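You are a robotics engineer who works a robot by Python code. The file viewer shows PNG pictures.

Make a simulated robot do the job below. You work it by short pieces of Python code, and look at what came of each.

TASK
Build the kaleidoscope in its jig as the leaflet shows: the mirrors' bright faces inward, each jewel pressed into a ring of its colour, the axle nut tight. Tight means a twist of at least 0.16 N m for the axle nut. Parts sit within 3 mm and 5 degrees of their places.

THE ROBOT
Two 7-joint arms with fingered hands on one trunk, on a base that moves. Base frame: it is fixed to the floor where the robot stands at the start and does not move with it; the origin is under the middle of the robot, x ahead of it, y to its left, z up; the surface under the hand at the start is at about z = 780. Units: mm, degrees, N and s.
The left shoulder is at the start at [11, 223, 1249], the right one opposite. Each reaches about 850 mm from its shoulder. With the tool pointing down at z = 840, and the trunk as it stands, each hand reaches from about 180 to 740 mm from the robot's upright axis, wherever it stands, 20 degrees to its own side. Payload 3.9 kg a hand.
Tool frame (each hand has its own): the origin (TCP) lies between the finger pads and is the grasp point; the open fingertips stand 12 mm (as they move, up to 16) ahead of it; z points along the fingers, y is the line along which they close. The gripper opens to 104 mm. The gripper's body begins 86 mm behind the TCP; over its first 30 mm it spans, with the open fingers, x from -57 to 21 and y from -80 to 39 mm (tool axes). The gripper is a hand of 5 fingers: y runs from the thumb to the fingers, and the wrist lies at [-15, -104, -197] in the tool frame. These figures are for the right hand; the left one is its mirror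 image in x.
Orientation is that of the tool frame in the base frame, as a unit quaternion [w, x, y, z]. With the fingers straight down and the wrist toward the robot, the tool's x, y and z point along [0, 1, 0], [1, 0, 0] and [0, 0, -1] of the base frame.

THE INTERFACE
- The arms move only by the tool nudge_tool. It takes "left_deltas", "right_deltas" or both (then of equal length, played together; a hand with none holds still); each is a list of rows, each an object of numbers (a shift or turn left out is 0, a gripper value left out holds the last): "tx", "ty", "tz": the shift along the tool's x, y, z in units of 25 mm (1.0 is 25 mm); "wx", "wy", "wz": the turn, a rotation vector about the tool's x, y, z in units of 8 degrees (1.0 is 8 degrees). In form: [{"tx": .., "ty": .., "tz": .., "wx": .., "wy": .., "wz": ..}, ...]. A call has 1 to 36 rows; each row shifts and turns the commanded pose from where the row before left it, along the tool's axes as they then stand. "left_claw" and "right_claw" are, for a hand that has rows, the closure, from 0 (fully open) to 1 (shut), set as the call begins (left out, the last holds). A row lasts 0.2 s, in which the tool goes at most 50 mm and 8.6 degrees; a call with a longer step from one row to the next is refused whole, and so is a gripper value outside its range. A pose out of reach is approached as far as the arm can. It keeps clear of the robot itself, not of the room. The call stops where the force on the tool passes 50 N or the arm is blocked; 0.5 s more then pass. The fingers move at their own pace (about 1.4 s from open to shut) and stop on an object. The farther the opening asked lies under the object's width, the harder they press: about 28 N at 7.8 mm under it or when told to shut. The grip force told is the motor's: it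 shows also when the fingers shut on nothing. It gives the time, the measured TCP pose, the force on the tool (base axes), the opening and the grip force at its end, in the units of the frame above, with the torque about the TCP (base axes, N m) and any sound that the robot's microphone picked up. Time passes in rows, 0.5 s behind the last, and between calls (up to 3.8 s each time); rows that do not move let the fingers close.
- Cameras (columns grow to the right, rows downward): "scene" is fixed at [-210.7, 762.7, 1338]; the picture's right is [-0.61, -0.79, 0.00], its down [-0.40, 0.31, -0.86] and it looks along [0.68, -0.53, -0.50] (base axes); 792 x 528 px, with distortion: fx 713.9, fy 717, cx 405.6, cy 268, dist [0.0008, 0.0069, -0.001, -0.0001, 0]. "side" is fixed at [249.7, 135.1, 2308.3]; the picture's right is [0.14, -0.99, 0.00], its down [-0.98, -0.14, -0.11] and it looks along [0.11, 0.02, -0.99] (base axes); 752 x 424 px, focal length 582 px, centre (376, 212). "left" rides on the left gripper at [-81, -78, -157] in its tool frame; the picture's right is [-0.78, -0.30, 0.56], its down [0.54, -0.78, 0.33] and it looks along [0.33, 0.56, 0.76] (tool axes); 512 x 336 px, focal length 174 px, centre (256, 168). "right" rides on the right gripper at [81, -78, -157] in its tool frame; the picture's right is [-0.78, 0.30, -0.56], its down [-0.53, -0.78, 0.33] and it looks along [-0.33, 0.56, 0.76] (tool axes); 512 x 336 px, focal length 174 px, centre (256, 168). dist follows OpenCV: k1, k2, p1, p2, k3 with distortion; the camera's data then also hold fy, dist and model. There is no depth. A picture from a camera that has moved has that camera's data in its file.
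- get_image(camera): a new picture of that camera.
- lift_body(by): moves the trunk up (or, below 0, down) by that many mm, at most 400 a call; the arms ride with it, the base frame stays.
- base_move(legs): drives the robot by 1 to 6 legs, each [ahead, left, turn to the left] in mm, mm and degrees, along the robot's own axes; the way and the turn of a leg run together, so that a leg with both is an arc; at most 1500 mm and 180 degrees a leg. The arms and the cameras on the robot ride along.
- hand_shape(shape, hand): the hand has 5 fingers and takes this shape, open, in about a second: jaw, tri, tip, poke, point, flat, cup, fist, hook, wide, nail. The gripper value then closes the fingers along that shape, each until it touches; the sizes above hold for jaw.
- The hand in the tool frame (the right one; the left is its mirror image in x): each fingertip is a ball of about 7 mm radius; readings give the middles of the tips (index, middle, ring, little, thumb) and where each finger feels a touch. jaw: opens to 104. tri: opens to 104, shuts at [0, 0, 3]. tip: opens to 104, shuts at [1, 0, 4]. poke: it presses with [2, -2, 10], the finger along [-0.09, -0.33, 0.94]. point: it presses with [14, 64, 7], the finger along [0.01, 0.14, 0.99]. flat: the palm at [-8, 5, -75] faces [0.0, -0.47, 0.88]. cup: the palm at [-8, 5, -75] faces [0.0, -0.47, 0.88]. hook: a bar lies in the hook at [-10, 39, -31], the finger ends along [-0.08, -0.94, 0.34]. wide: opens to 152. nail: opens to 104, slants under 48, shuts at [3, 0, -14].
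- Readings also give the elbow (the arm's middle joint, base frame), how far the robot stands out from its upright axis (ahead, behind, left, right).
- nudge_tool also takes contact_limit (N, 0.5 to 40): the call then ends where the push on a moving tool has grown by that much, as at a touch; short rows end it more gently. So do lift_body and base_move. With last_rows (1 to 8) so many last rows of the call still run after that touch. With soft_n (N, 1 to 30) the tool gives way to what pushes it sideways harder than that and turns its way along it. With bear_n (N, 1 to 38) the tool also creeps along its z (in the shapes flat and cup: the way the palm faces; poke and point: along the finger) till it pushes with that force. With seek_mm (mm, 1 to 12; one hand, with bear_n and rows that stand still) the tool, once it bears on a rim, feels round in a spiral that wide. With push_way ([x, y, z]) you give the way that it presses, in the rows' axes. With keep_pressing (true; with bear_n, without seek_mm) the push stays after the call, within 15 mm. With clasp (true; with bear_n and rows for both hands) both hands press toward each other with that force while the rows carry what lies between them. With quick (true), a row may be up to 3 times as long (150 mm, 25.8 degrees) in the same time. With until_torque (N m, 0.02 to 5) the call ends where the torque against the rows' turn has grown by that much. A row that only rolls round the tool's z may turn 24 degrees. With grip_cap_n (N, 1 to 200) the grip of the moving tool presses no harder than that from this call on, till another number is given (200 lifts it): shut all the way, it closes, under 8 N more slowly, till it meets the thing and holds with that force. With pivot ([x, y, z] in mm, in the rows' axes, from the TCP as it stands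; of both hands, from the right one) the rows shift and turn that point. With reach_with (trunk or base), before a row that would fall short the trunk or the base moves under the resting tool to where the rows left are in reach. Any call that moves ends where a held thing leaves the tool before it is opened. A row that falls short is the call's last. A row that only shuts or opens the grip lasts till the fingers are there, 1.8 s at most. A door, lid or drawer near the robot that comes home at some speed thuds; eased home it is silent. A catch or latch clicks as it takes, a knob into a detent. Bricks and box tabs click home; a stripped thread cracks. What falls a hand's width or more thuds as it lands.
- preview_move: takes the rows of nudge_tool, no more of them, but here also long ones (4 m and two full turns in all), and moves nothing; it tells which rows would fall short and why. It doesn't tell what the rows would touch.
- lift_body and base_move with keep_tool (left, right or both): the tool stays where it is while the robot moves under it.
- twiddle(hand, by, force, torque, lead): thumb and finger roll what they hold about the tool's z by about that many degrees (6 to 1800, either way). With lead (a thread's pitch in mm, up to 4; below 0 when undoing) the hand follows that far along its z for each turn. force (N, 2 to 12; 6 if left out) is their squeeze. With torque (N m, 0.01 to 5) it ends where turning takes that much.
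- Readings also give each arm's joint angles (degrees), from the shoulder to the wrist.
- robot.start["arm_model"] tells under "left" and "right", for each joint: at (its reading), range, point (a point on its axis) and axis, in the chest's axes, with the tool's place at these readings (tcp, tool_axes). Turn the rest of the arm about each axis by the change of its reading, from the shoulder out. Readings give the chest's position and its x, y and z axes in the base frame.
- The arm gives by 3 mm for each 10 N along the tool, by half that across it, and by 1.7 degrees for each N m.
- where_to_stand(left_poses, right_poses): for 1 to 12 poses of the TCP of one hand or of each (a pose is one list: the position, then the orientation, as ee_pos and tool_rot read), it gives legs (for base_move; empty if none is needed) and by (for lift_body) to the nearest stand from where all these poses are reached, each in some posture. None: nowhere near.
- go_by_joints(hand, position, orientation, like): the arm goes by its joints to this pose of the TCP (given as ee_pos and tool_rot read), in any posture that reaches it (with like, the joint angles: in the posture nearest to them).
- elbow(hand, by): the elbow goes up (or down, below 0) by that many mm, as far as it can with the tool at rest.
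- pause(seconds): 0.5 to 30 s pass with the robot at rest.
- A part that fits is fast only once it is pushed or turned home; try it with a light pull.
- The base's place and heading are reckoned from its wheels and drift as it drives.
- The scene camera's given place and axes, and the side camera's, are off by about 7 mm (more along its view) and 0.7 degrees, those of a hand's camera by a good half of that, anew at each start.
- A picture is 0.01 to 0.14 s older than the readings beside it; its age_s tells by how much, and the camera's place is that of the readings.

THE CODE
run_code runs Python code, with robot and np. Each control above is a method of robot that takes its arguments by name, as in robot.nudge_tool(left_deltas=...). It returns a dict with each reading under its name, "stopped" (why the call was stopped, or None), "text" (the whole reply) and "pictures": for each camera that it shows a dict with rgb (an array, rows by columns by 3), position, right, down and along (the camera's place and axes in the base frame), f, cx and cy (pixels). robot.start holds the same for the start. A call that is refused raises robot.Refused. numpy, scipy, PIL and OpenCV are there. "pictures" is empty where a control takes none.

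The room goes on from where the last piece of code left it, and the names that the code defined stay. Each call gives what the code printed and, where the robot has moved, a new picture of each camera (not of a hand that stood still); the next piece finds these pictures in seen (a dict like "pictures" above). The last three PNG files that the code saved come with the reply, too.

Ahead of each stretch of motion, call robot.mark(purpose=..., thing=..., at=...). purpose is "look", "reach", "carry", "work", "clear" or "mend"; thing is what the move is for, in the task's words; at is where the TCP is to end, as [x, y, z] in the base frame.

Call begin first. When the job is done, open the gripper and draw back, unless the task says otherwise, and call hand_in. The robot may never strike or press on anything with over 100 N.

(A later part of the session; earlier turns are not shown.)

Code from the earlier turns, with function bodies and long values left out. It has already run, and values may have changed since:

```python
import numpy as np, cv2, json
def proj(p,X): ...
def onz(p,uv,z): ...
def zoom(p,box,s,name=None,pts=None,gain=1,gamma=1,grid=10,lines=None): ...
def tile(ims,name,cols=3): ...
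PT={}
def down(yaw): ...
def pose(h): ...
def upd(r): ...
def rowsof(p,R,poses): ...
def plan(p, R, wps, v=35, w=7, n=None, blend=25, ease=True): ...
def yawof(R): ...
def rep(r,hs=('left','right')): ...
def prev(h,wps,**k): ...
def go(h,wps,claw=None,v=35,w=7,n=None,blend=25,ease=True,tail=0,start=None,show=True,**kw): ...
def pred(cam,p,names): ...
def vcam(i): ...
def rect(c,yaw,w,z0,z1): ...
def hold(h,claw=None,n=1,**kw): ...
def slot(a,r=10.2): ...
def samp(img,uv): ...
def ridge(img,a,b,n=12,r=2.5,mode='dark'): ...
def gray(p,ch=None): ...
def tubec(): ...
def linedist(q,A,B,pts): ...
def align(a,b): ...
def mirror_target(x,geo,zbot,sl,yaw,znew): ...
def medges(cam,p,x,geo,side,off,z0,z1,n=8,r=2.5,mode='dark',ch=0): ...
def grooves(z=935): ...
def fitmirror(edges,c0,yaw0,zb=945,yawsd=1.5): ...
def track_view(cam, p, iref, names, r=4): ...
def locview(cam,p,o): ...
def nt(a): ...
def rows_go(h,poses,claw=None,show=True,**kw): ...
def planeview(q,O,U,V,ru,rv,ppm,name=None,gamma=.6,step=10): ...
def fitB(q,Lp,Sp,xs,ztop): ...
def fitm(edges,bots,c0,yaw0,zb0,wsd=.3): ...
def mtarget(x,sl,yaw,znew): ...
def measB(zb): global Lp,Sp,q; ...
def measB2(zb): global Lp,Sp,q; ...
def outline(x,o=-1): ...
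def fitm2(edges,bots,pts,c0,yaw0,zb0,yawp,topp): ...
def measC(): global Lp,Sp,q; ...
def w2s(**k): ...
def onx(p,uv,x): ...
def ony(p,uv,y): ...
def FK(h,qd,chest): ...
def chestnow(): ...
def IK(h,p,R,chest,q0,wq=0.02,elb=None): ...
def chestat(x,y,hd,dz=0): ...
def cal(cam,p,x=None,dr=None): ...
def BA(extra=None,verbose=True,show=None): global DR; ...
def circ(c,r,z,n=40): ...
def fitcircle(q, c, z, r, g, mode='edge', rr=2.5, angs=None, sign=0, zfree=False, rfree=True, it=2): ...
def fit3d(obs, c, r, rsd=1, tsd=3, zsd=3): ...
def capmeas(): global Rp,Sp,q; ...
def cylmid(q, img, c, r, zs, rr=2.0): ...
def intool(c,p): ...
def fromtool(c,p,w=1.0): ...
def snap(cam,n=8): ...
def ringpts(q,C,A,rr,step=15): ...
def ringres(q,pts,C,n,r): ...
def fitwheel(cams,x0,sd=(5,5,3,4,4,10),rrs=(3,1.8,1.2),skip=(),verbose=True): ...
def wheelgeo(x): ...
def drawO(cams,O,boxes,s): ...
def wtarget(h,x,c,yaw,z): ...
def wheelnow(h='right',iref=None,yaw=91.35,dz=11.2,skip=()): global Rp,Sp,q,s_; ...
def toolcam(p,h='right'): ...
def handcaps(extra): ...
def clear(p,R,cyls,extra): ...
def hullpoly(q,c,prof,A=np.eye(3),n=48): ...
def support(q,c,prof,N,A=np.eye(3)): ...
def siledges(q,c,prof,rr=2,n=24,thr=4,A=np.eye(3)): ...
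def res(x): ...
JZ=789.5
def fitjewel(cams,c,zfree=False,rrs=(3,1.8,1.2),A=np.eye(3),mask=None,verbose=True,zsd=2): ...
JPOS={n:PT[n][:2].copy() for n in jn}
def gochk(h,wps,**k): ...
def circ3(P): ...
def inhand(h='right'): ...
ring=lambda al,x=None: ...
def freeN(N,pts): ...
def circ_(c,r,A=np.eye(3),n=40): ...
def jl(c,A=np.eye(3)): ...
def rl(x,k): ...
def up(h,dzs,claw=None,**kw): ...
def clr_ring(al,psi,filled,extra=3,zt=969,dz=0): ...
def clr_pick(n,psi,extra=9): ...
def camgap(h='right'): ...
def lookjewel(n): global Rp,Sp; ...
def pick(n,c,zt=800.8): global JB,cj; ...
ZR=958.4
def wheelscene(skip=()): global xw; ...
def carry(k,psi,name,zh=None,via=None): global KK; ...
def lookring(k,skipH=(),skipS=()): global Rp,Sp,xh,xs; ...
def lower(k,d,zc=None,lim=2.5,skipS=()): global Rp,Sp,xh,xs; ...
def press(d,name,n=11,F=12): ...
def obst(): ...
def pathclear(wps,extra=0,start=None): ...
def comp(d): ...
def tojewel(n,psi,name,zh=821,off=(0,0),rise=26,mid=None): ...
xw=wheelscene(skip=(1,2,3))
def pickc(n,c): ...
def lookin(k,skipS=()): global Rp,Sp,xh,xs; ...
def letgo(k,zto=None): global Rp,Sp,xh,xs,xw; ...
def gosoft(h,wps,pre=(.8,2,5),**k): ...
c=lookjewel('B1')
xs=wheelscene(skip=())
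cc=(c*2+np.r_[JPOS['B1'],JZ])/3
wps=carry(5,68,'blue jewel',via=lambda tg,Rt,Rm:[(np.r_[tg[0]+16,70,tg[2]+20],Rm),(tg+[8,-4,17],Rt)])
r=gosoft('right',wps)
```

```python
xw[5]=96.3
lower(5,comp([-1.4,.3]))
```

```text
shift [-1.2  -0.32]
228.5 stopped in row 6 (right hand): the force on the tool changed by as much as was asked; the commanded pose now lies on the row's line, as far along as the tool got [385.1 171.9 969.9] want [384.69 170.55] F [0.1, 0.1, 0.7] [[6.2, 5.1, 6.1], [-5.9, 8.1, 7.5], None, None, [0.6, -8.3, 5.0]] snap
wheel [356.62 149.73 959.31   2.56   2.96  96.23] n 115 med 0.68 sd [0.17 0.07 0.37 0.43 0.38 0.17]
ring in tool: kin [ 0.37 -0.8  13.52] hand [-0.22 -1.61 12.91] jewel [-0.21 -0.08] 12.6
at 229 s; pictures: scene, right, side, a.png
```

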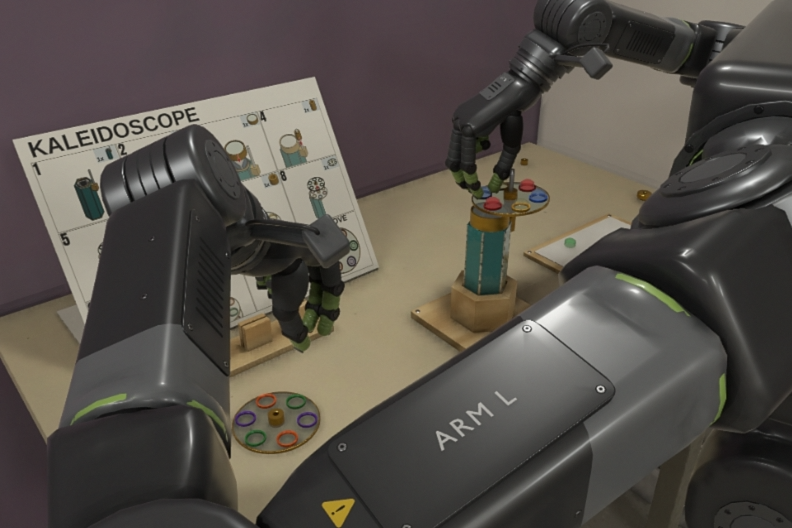

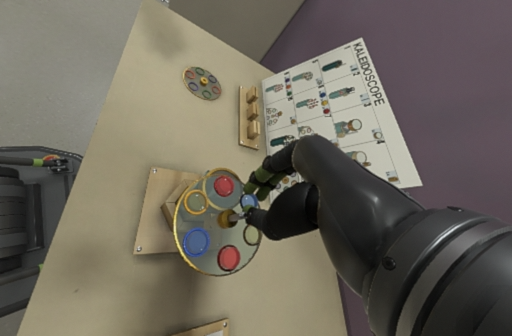

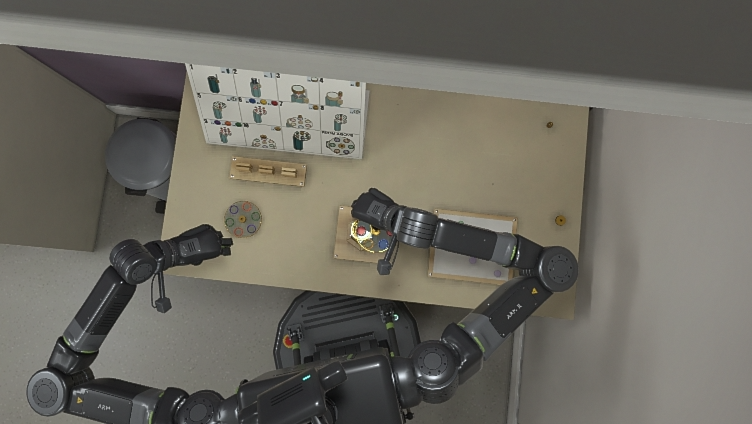

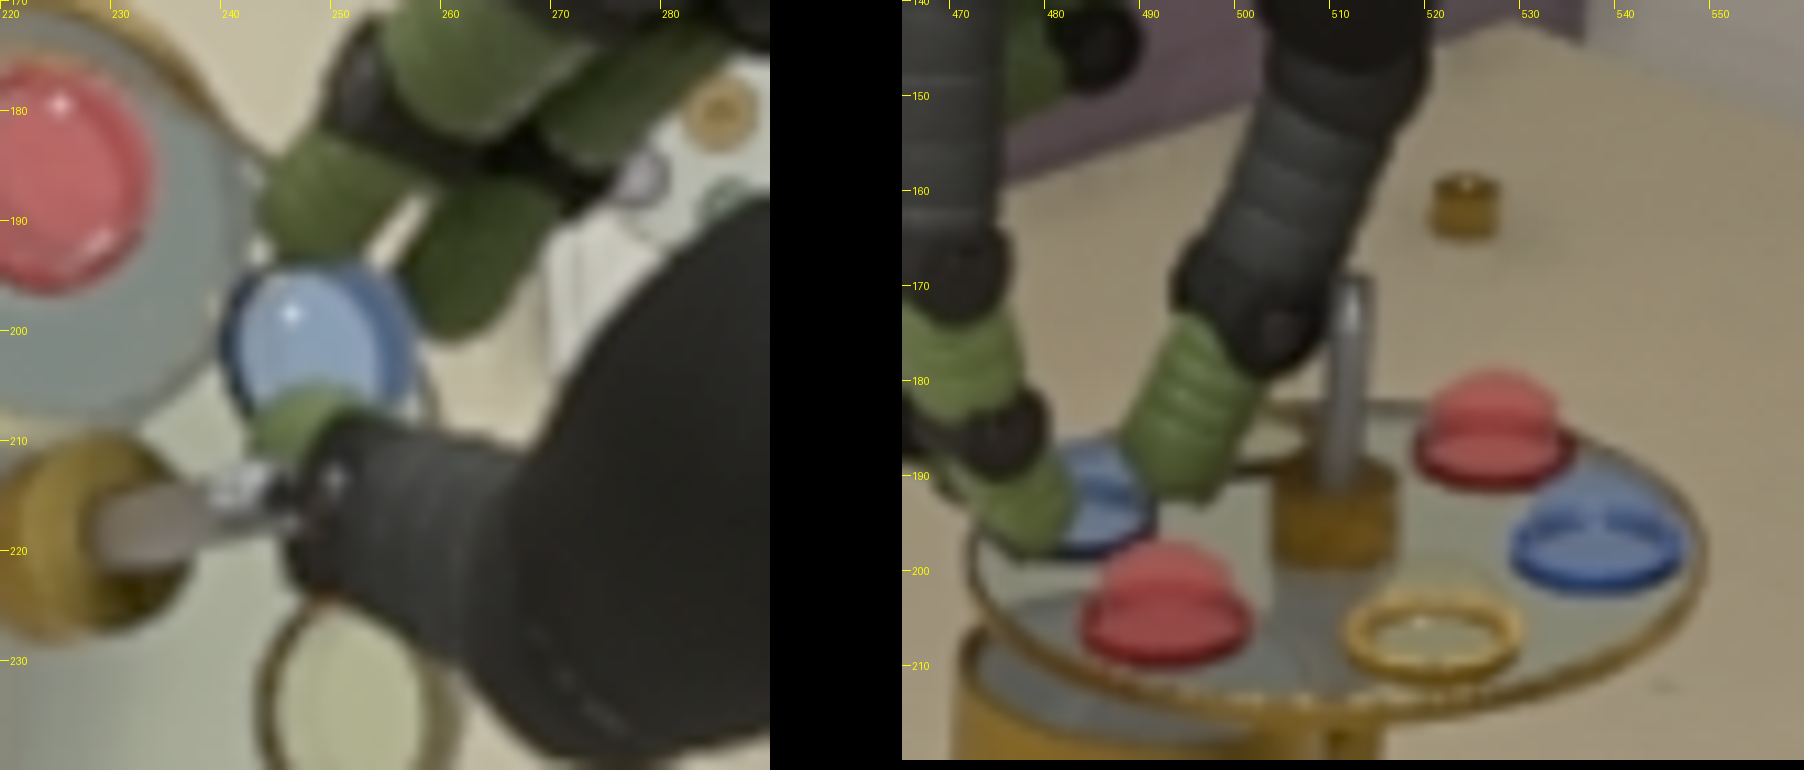

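```python
p,R=pose('right')
robot.mark(purpose='work',thing='wheel',at=[p[0]+1.8,p[1]-2.4,p[2]])
rows_go('right',[(p+[.9,-1.2,.3],R),(p+[1.7,-2.4,.6],R)])
robot.mark(purpose='clear',thing='blue jewel',at=[p[0]+1.8,p[1]-2.4,983])
xs[5]=92
d=letgo(5)
print(PT['sS'],PT['nut'],PT['w2'],[k for k in PT])
```

```text
err [-1.3 -0.4 -1.2]
t 229.5 stopped: None {'right_touch': [[5.7, 6.0, 6.4], [-6.0, 6.2, 6.5], None, None, [1.2, -9.3, 5.4]], "right joints allow a turn about the tool's z of": [130.0, -200.0]}
  right [385.5 169.1 969.3] yaw 68.1 z [0.004, 0.001, -1.0] F [-0.8, 1.4, 0.1] M [0.01, 0.02, 0.01] open 9.1 grip 4.0 
    q [61.6, 63.8, -51.3, 134.0, 76.1, -70.7, 17.2] elbow [315.6, -221.6, 1084.2]
 t 231.5 None [384.8 167.5 982.2] F [0.3, -0.4, -0.6] open 15.3 touch None heard None
wheel [356.64 148.19 958.67  -0.48   0.2   92.93] n 122 med 0.59 sd [0.14 0.07 0.36 0.46 0.39 0.13]
ring in tool: kin [ 0.06  2.36 23.81] hand [-1.1   0.12 23.36]
[ 715.65 -270.7   792.36] [ 462.9  -325.28  793.82] [353.38 505.26 793.48] ['B1', 'B2', 'G1', 'G2', 'J_fl', 'J_fr', 'J_nl', 'J_nr', 'O1', 'O2', 'P1', 'P2', 'R1', 'R2', 'R_nl', 'R_nr', 'T_fl', 'T_fr', 'T_nl', 'T_nr', 'Y1', 'Y2', 'axle', 'cap', 'nut', 'sL', 'sS', 'w1', 'w2', 'H0', 'H5', 'R_fr', 'R_fl', 'cap_old']
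at 231 s; pictures: scene, right, side, a.png
```

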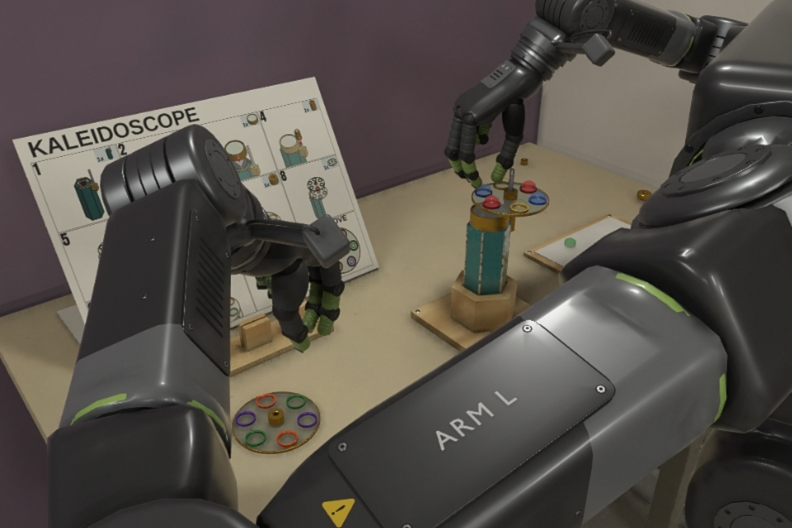

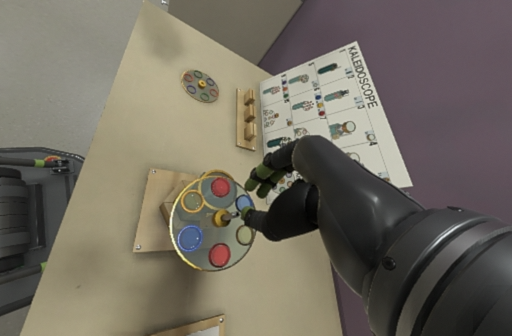

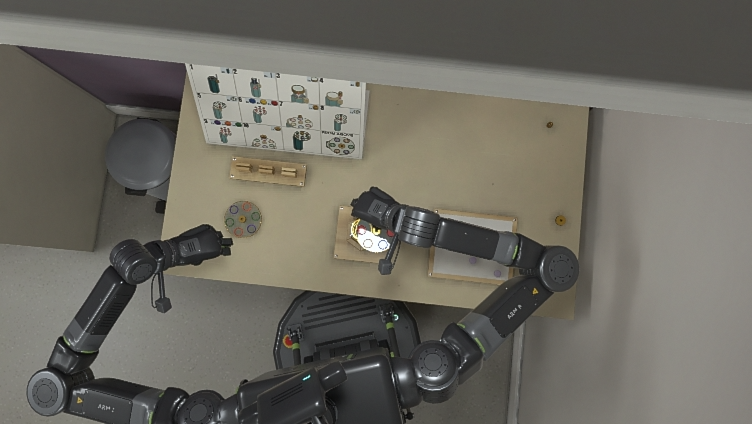

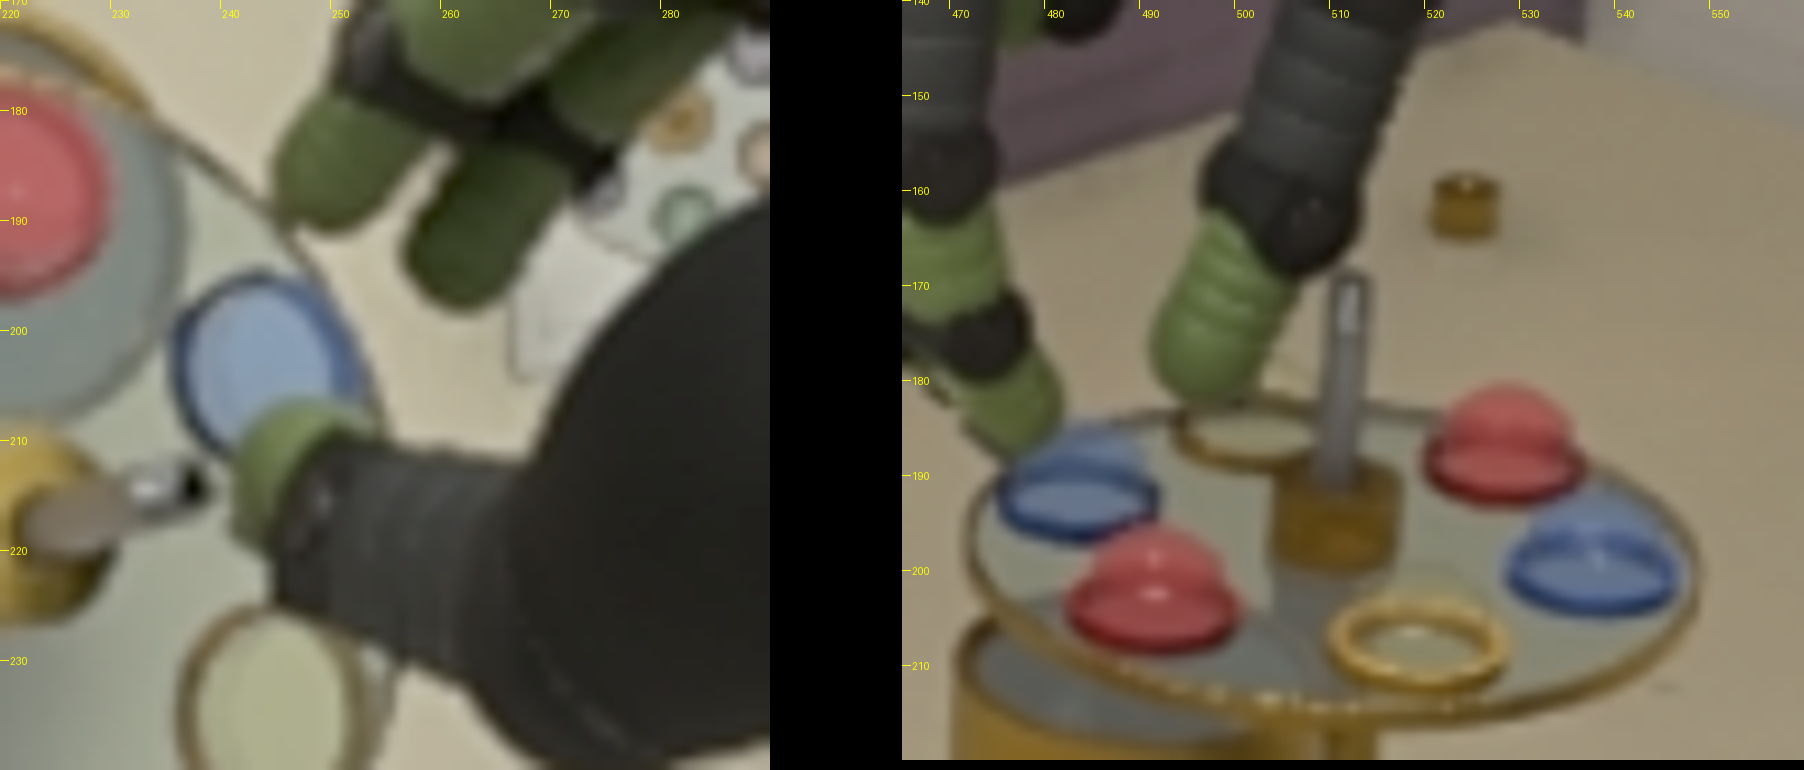

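```python
FILLED=[0,1,2,3,4,5]; xw[5]=92.9
p,R=pose('right'); Rg=down(-20); tg=np.r_[PT['sS'][:2],0]-Rg@np.r_[0,-.5,0]; tg[2]=815
wps=[(p+[8,0,16],R),(np.array([470,90,1000]),down(50)),(tg+[-12,14,50],Rg),(tg,Rg)]
pathclear(wps,extra=4)
ps=plan(p,R,wps+[(tg-[0,0,22],Rg)],v=36,w=6.5); print(len(ps)); print(robot.preview_move(right_deltas=rowsof(p,R,ps))['text'][:700])
```

```text
min clearance 7.7 at [386.04 167.5  984.69]
20
every row is in reach
right fingertips at the last pose, as now bent (base frame): [[733.0, -267.0, 791.0], [728.0, -283.0, 791.0], [702.0, -292.0, 852.0], [697.0, -303.0, 859.0], [702.0, -264.0, 792.0]]
at 231 s; pictures: scene, side
```

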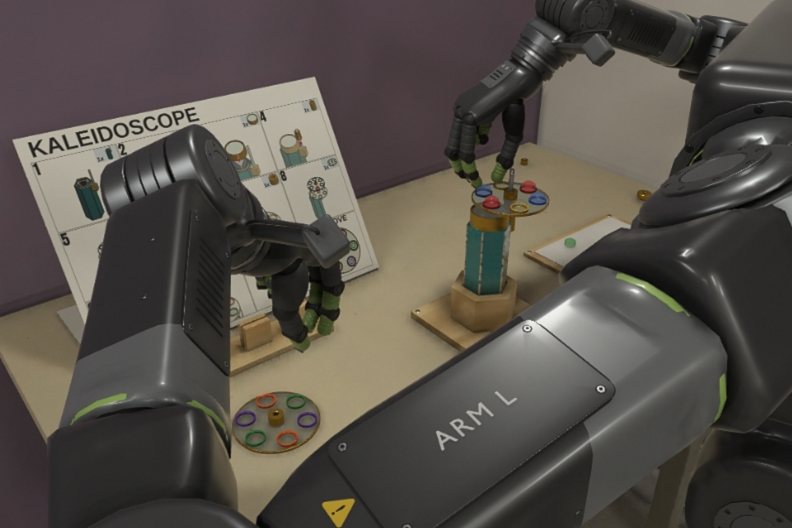

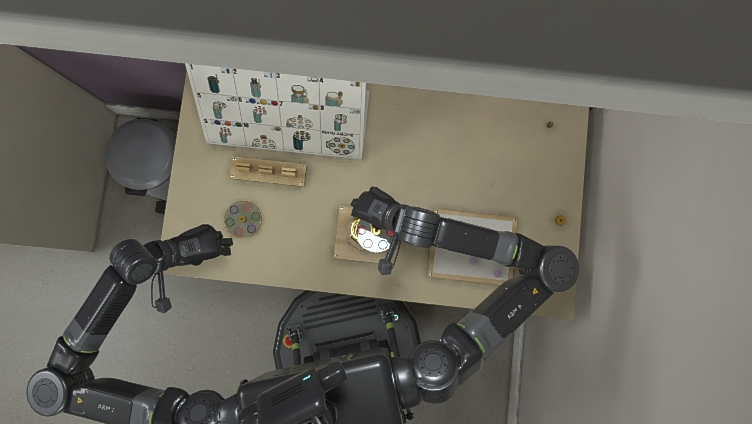

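```python
robot.mark(purpose='reach',thing='short spacer',at=[tg[0],tg[1],794])
r=go('right',wps,claw=.83,v=36,w=6.5)
Rp=snap('right',16); Sp=snap('scene',16); q=cal('right',Rp); s_=cal('scene',Sp)
def cyl(c,r,z0,z1): return [circ_(np.r_[c[:2],z],r) for z in (z0,z1)]
tile([zoom(Rp,(220,170,290,240),11,gamma=.7,lines=[proj(q,L) for L in cyl(PT['sS'],7,782.7,793)]),zoom(Sp,(490,125,560,195),11,gamma=.8),zoom(Rp,(220,170,290,240),11,gamma=.7)],'a.png',2)
```

```text
rows 20 err [1.28 2.38 2.6 ] rot err [-0.07  0.09  0.05]
t 236.4 stopped: None {"right joints allow a turn about the tool's z of": [50.0, -20.0]}
  right [ 717.4 -268.5  817.6] yaw -20.0 z [-0.002, -0.001, -1.0] F [0.7, -0.6, -1.4] M [0.01, 0.02, 0.01] open 16.8 grip 0.1 
    q [56.2, 61.1, -50.3, 43.0, 59.8, -47.1, 23.3] elbow [315.3, -211.7, 1063.3]
at 236 s; pictures: scene, right, side, a.png
```

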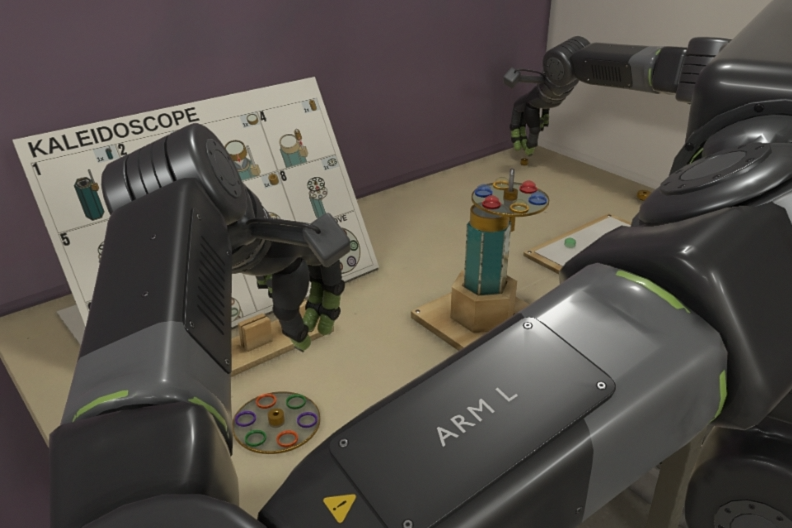

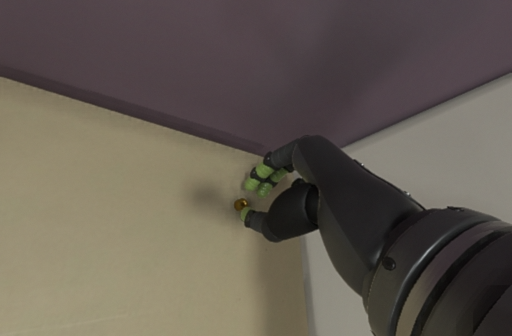

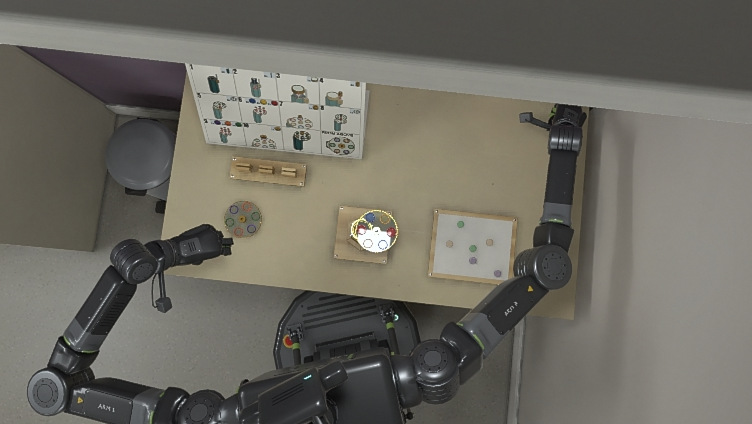

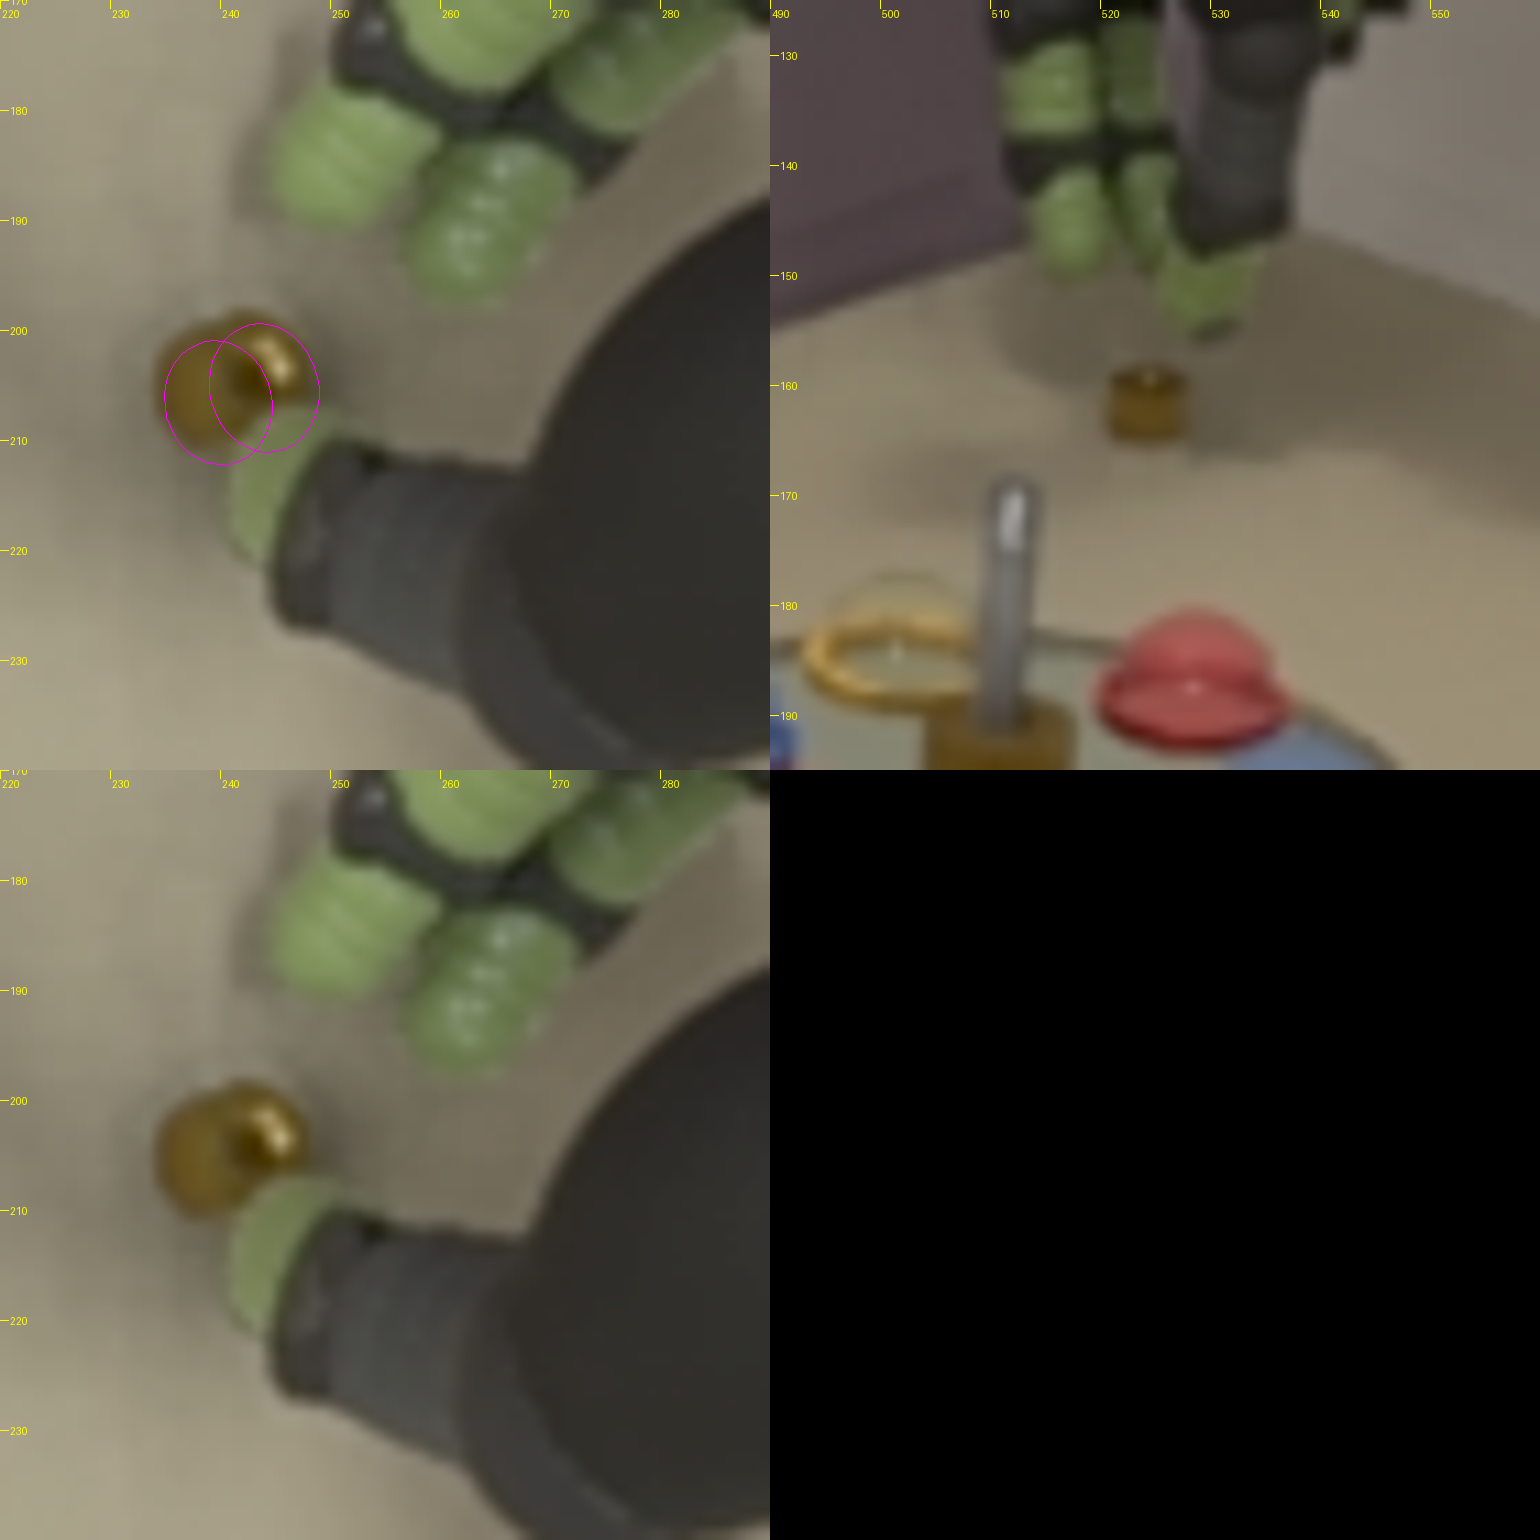

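```python
p,R=pose('right'); o=comp([-.8,0.]); T=(p+R@np.r_[o,0])[:2]
r=rows_go('right',[(np.r_[T,z],R) for z in (811,805,800,797,795,793.5)],contact_limit=3)
r=hold('right',1.0,n=2,grip_cap_n=7); print(r['right_touch']); inhand()
Rp=snap('right',16); Sp=snap('scene',16)
tile([zoom(Rp,(220,170,290,240),11,gamma=.7),zoom(Sp,(490,125,560,195),11,gamma=.8)],'a.png',2)
```

```text
shift [1.07 0.28]
err [-0.02 -1.21 -0.1 ]
t 238.0 stopped: None {"right joints allow a turn about the tool's z of": [50.0, -20.0]}
  right [ 718.  -268.8  793.4] yaw -20.0 z [-0.002, -0.001, -1.0] F [0.0, -0.4, -1.0] M [-0.01, 0.05, 0.0] open 16.8 grip 0.1 
    q [55.0, 58.7, -50.0, 39.4, 60.0, -44.3, 22.0] elbow [321.0, -203.4, 1052.9]
t 239.2 stopped: None {'left_mean force': [-0.07, 0.11, -0.04], 'right_mean force': [-0.29, 0.43, 0.2], 'right_touch': [[2.4, 2.8, 3.8], [-5.8, 8.5, 3.9], None, None, [-1.6, -5.8, 3.4]], "right joints allow a turn about the tool's z of": [50.0, -20.0]}
  right [ 717.9 -269.1  793.6] yaw -20.0 z [-0.002, -0.001, -1.0] F [-1.0, 0.0, 1.2] M [0.01, 0.0, 0.0] open 7.6 grip 4.8 
    q [55.0, 58.8, -50.0, 39.4, 60.0, -44.3, 22.0] elbow [319.8, -207.6, 1053.4]
  tips [[8.1, 6.9, 2.9], [-9.4, 12.5, 4.3], [-24.8, -7.0, -57.9], [-36.1, -7.9, -64.5], [-0.1, -10.2, 3.0]]
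[[2.4, 2.8, 3.8], [-5.8, 8.5, 3.9], None, None, [-1.6, -5.8, 3.4]]
tips circle [-3.18  1.79] 12.382362671392917
at 239 s; pictures: scene, right, side, a.png
```

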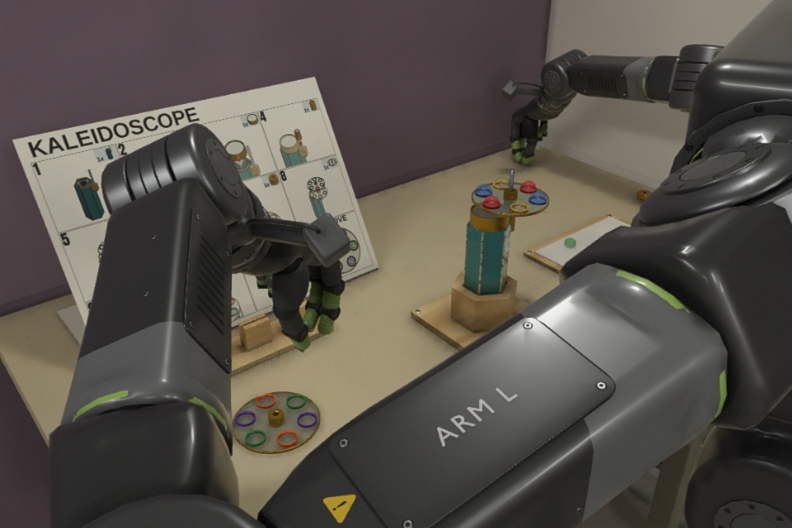

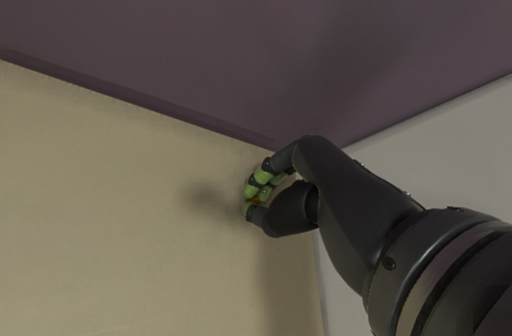

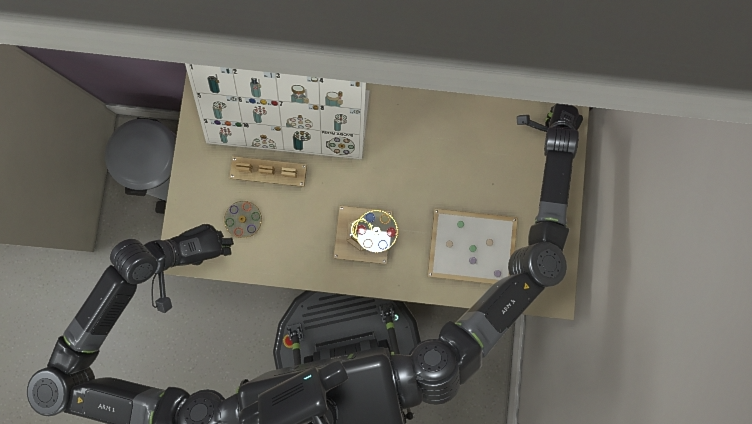

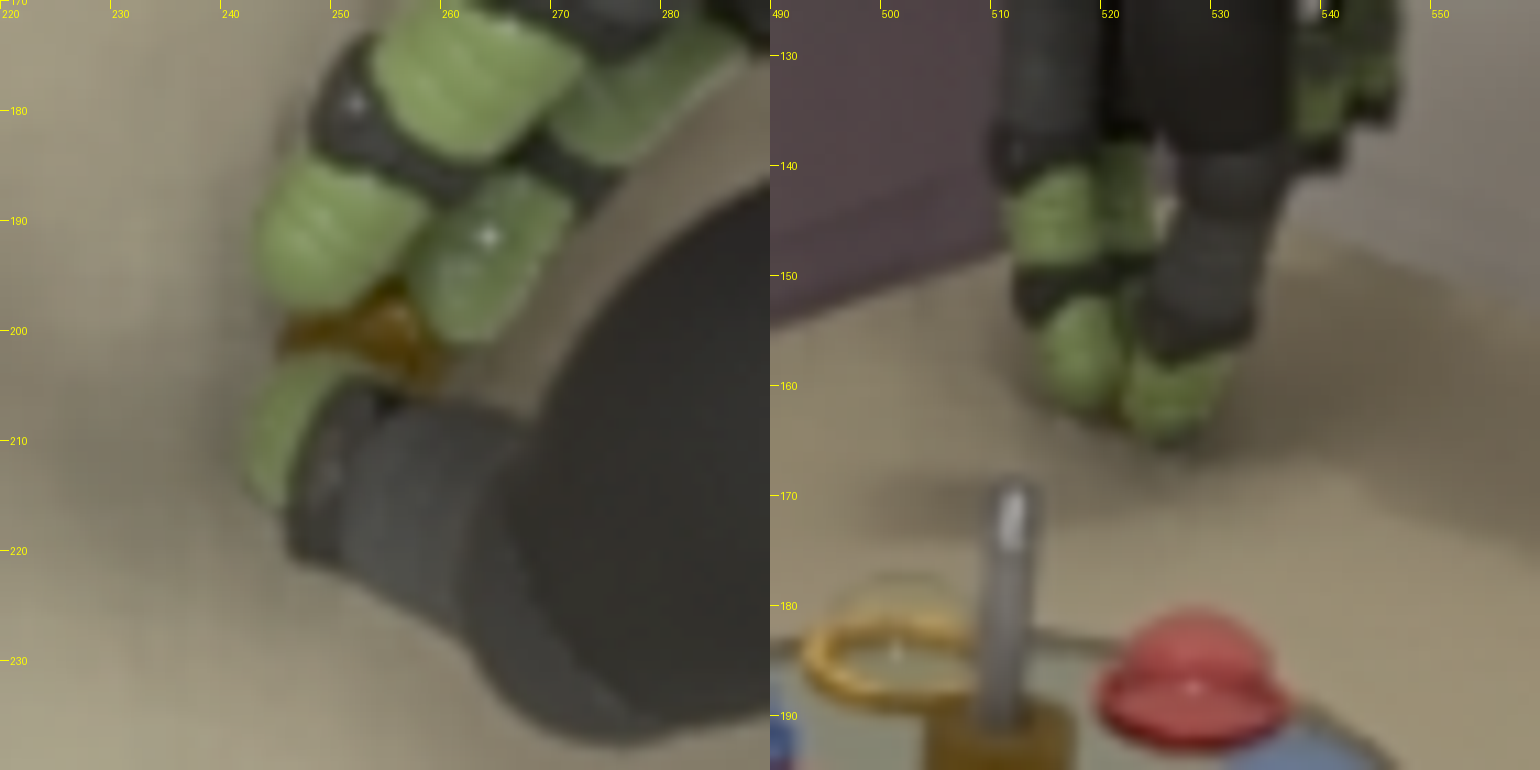

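```python
cj=np.array([-3.0,1.3]); JB=11.3
p,R=pose('right'); Rt=down(70); AXn=np.array([356.0,149.9]); tg=np.r_[AXn,0]-Rt@np.r_[cj,0]; tg[2]=996.1+JB+6
robot.mark(purpose='carry',thing='short spacer',at=[tg[0],tg[1],979])
wps=[(p+[-8,10,55],R),(np.array([430,80,1035]),down(58)),(tg+[3,-3,12],Rt),(tg,Rt)]
r=gosoft('right',wps,v=36,w=6.5); print(r['right_touch'],r['right_fingertips']); inhand()
Rp=snap('right',24); Sp=snap('scene',24)
tile([zoom(Rp,(220,170,290,240),11,gamma=.7),zoom(Sp,(478,125,548,195),11,gamma=.7)],'a.png',2)
```

```text
err [ 0.96  1.3  -1.6 ]
t 245.1 stopped: None {'right_touch': [[3.1, 1.6, 3.0], [-6.8, 6.1, 3.9], None, None, [-3.3, -6.3, 2.9]], "right joints allow a turn about the tool's z of": [10.0, -210.0]}
  right [ 353.7  151.  1011.8] yaw 70.1 z [0.0, 0.0, -1.0] F [0.2, 0.7, -0.6] M [0.03, 0.01, 0.0] open 5.6 grip 5.1 
    q [63.8, 66.7, -43.8, 139.2, 85.3, -75.8, 18.5] elbow [309.5, -233.2, 1098.1]
[[3.1, 1.6, 3.0], [-6.8, 6.1, 3.9], None, None, [-3.3, -6.3, 2.9]] [[9.7, 5.0, 3.0], [-9.1, 11.0, 4.0], [-24.2, -4.1, -63.8], [-36.0, -6.9, -68.4], [0.2, -12.3, 2.6]]
tips circle [-2.17  0.26] 12.781641998451798
at 245 s; pictures: scene, right, side, a.png
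```

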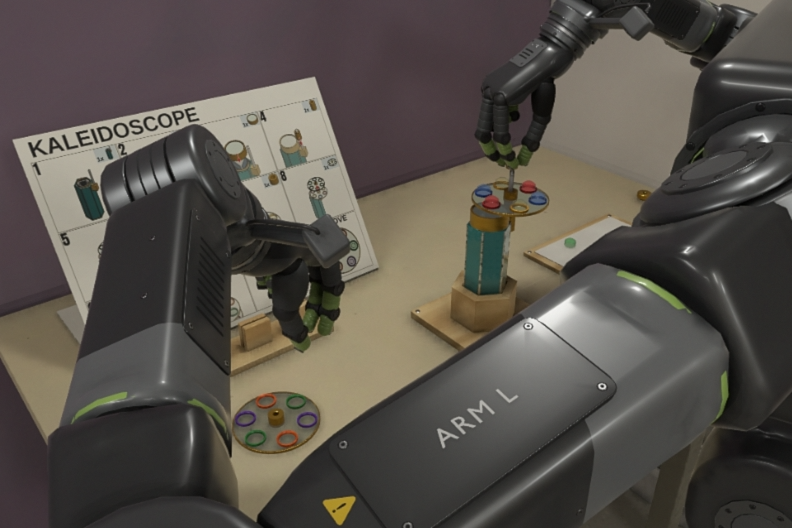

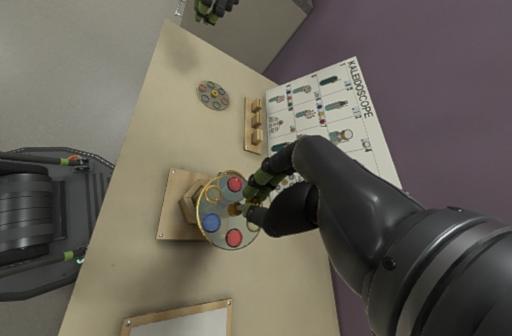

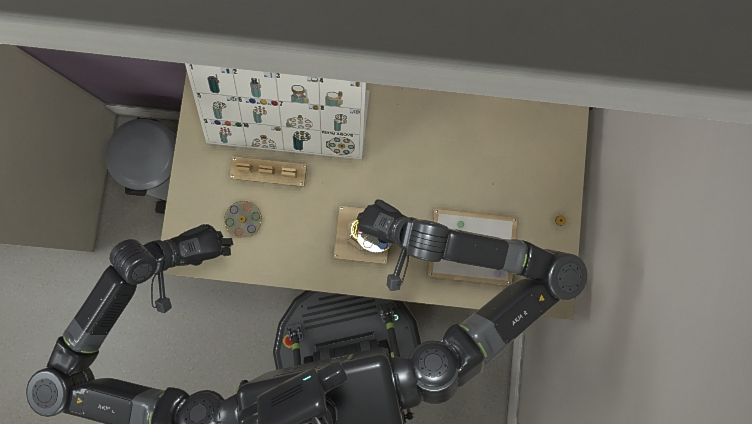

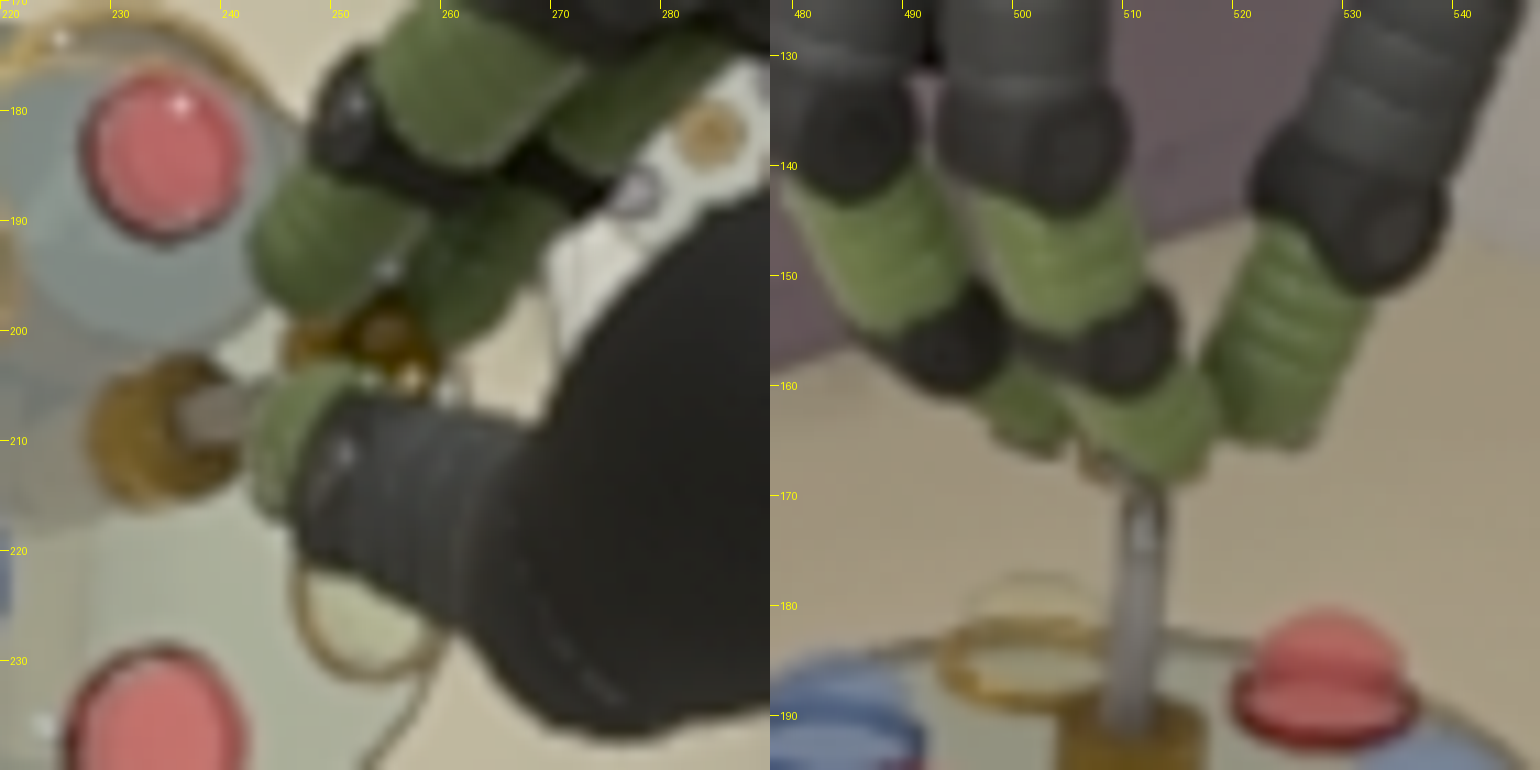

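```python
q=cal('right',Rp); s_=cal('scene',Sp); p,R=pose('right')
xh,Oh=fitwheel([q],np.r_[AXn,ZR,0,0,92.9],sd=(3,3,.5,.7,.7,3)); xs,Os=fitwheel([s_],np.r_[AXn,ZR,0,0,92.9],sd=(2,2,.2,1,1,3))
h,m,hw=cylmid(s_,Sp['rgb'],AXn,3,[975,980,985,990]); print('axle scene',h,m,hw)
print('wheel centre in tool (hand)',R.T@(xh[:3]-p),'(scene+kin)',R.T@(xs[:3]-p))
top=onz(q,(254.8,201.3),p[2]-.8); print('bore top in tool',R.T@(top-p))
c=p+R@np.array([-2.6,.2,0])
L1=[proj(q,L) for L in cyl(c,7,p[2]-JB,p[2]-.8)+cyl(c,3.3,p[2]-.8,p[2]-.8)+cyl(xh,3,966.7,996.1)+cyl(xh,9,957,966.7)]
L2=[proj(s_,L) for L in cyl(c,7,p[2]-JB,p[2]-.8)+cyl(AXn,3,966.7,996.1)]
tile([zoom(Rp,(226,188,266,222),19,gamma=.6),zoom(Sp,(492,150,532,184),19,gamma=.7),zoom(Rp,(226,188,266,222),19,gamma=.6,lines=L1),zoom(Sp,(492,150,532,184),19,gamma=.7,lines=L2)],'a.png',2)
```

```text
wheel [356.15 148.38 958.65   0.56   0.27  93.35] n 94 med 0.43 sd [0.26 0.1  0.47 0.63 0.45 0.2 ]
wheel [356.3  149.13 958.38  -0.05   0.21  93.09] n 128 med 0.40 sd [0.32 0.34 0.2  0.16 0.17 0.29]
axle scene [0.73 0.68] [0.93 0.08 0.05 0.13] [3.98 3.23 3.   2.88]
wheel centre in tool (hand) [-3.2  -1.63 53.15] (scene+kin) [-3.08 -0.87 53.42]
bore top in tool [-1.02 -0.87  0.8 ]
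at 245 s; pictures: a.png
```

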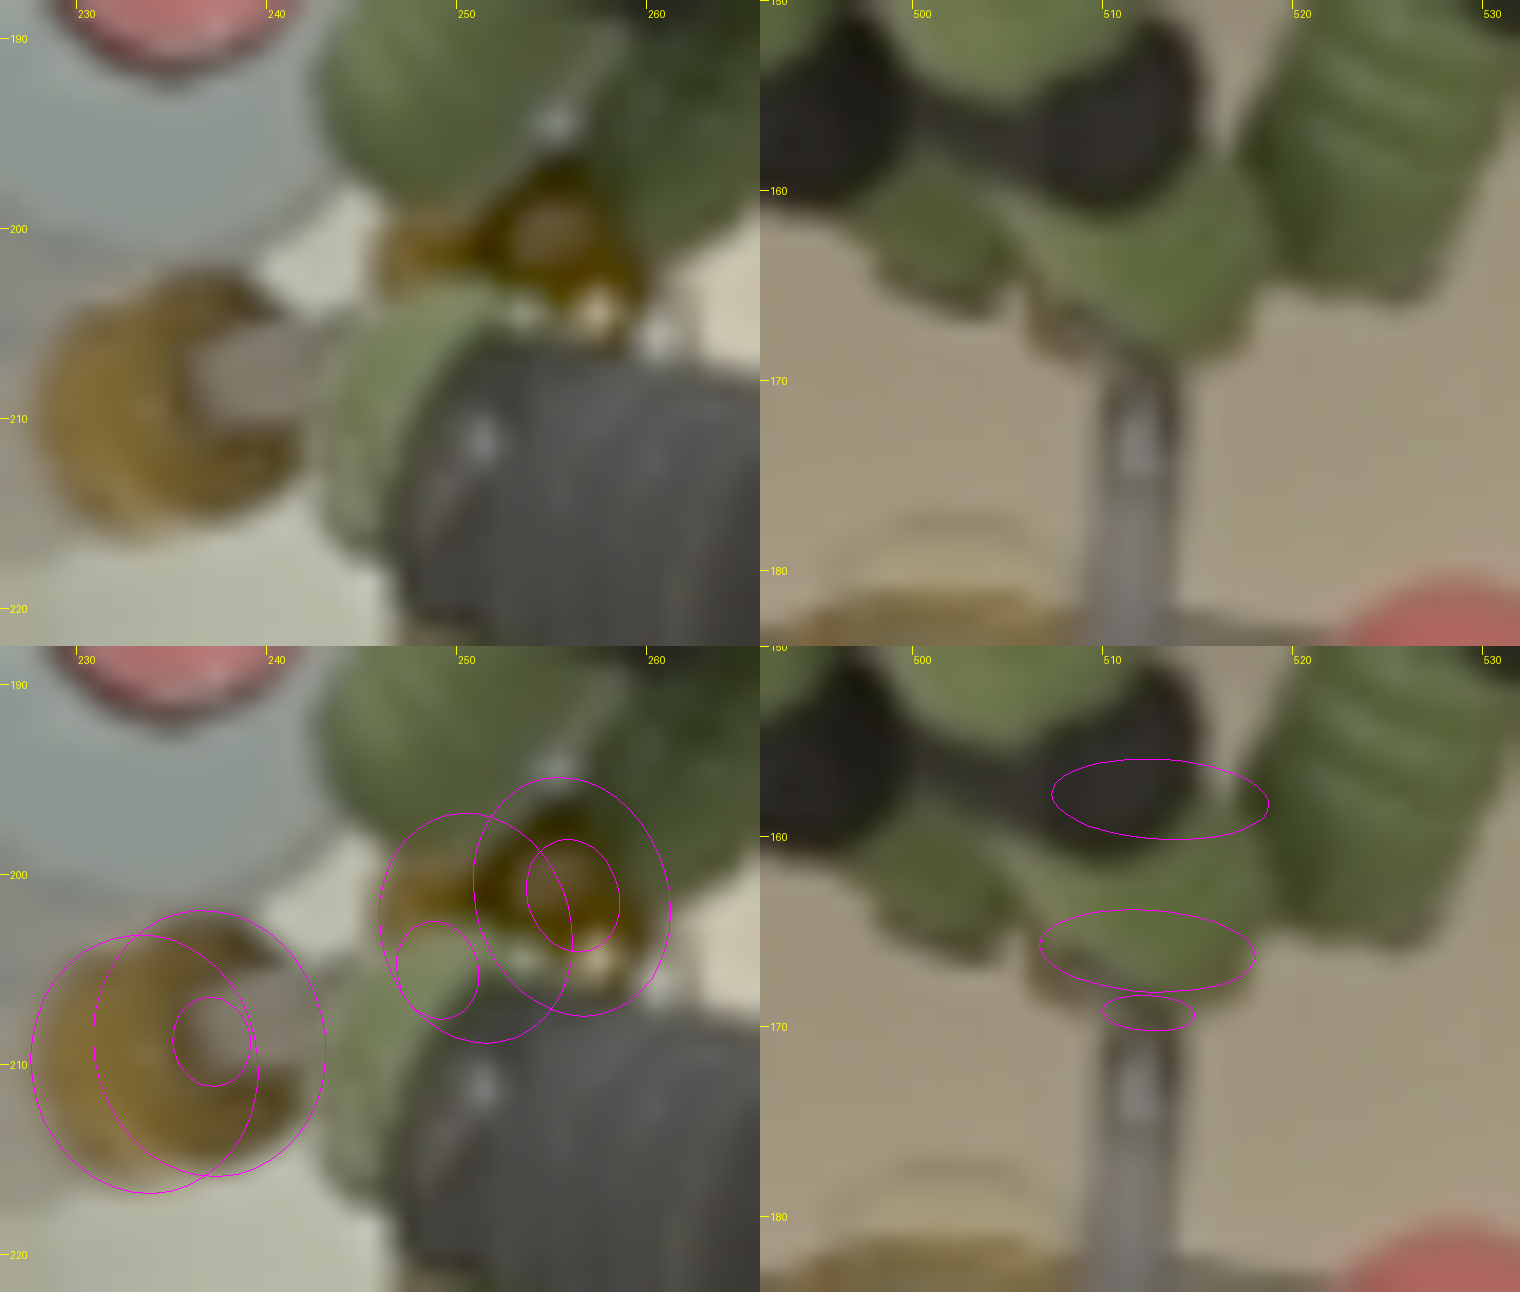

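```python
o=comp([-1.1,-1.0]); T=(p+R@np.r_[o,0])[:2]
r=rows_go('right',[(np.r_[T,z],R) for z in (1010.8,1009,1007,1005,1002,998,993,988,983,980,978,976.5)],contact_limit=2.5); print(r['right_touch'],r.get('heard'))
Rp=snap('right',16); Sp=snap('scene',16)
tile([zoom(Rp,(220,170,290,240),11,gamma=.7),zoom(Sp,(478,145,548,215),11,gamma=.7)],'a.png',2)
```

```text
shift [-1.43  0.08]
err [-0.87 -0.89  4.  ]
t 248.2 stopped: stopped in row 12 (right hand): the force on the tool changed by as much as was asked; the commanded pose now lies on the row's line, as far along as the tool got {'right_touch': [[2.3, 2.9, 3.1], [-6.5, 6.9, 4.2], None, None, [-2.1, -5.6, 2.9]], "right joints allow a turn about the tool's z of": [10.0, -210.0], 'stopped in row 12 (right hand)': "the force on the tool changed by as much as was asked; the commanded pose now lies on the row's line, as far along as the tool got"}
  right [354.2 149.7 980.5] yaw 70.1 z [0.005, -0.005, -1.0] F [-0.4, 0.4, 1.1] M [0.0, -0.01, 0.01] open 6.1 grip 5.8 
    q [58.3, 68.2, -46.0, 139.9, 79.7, -71.3, 17.2] elbow [297.9, -239.3, 1090.8]
[[2.3, 2.9, 3.1], [-6.5, 6.9, 4.2], None, None, [-2.1, -5.6, 2.9]] None
at 248 s; pictures: scene, right, side, a.png
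```

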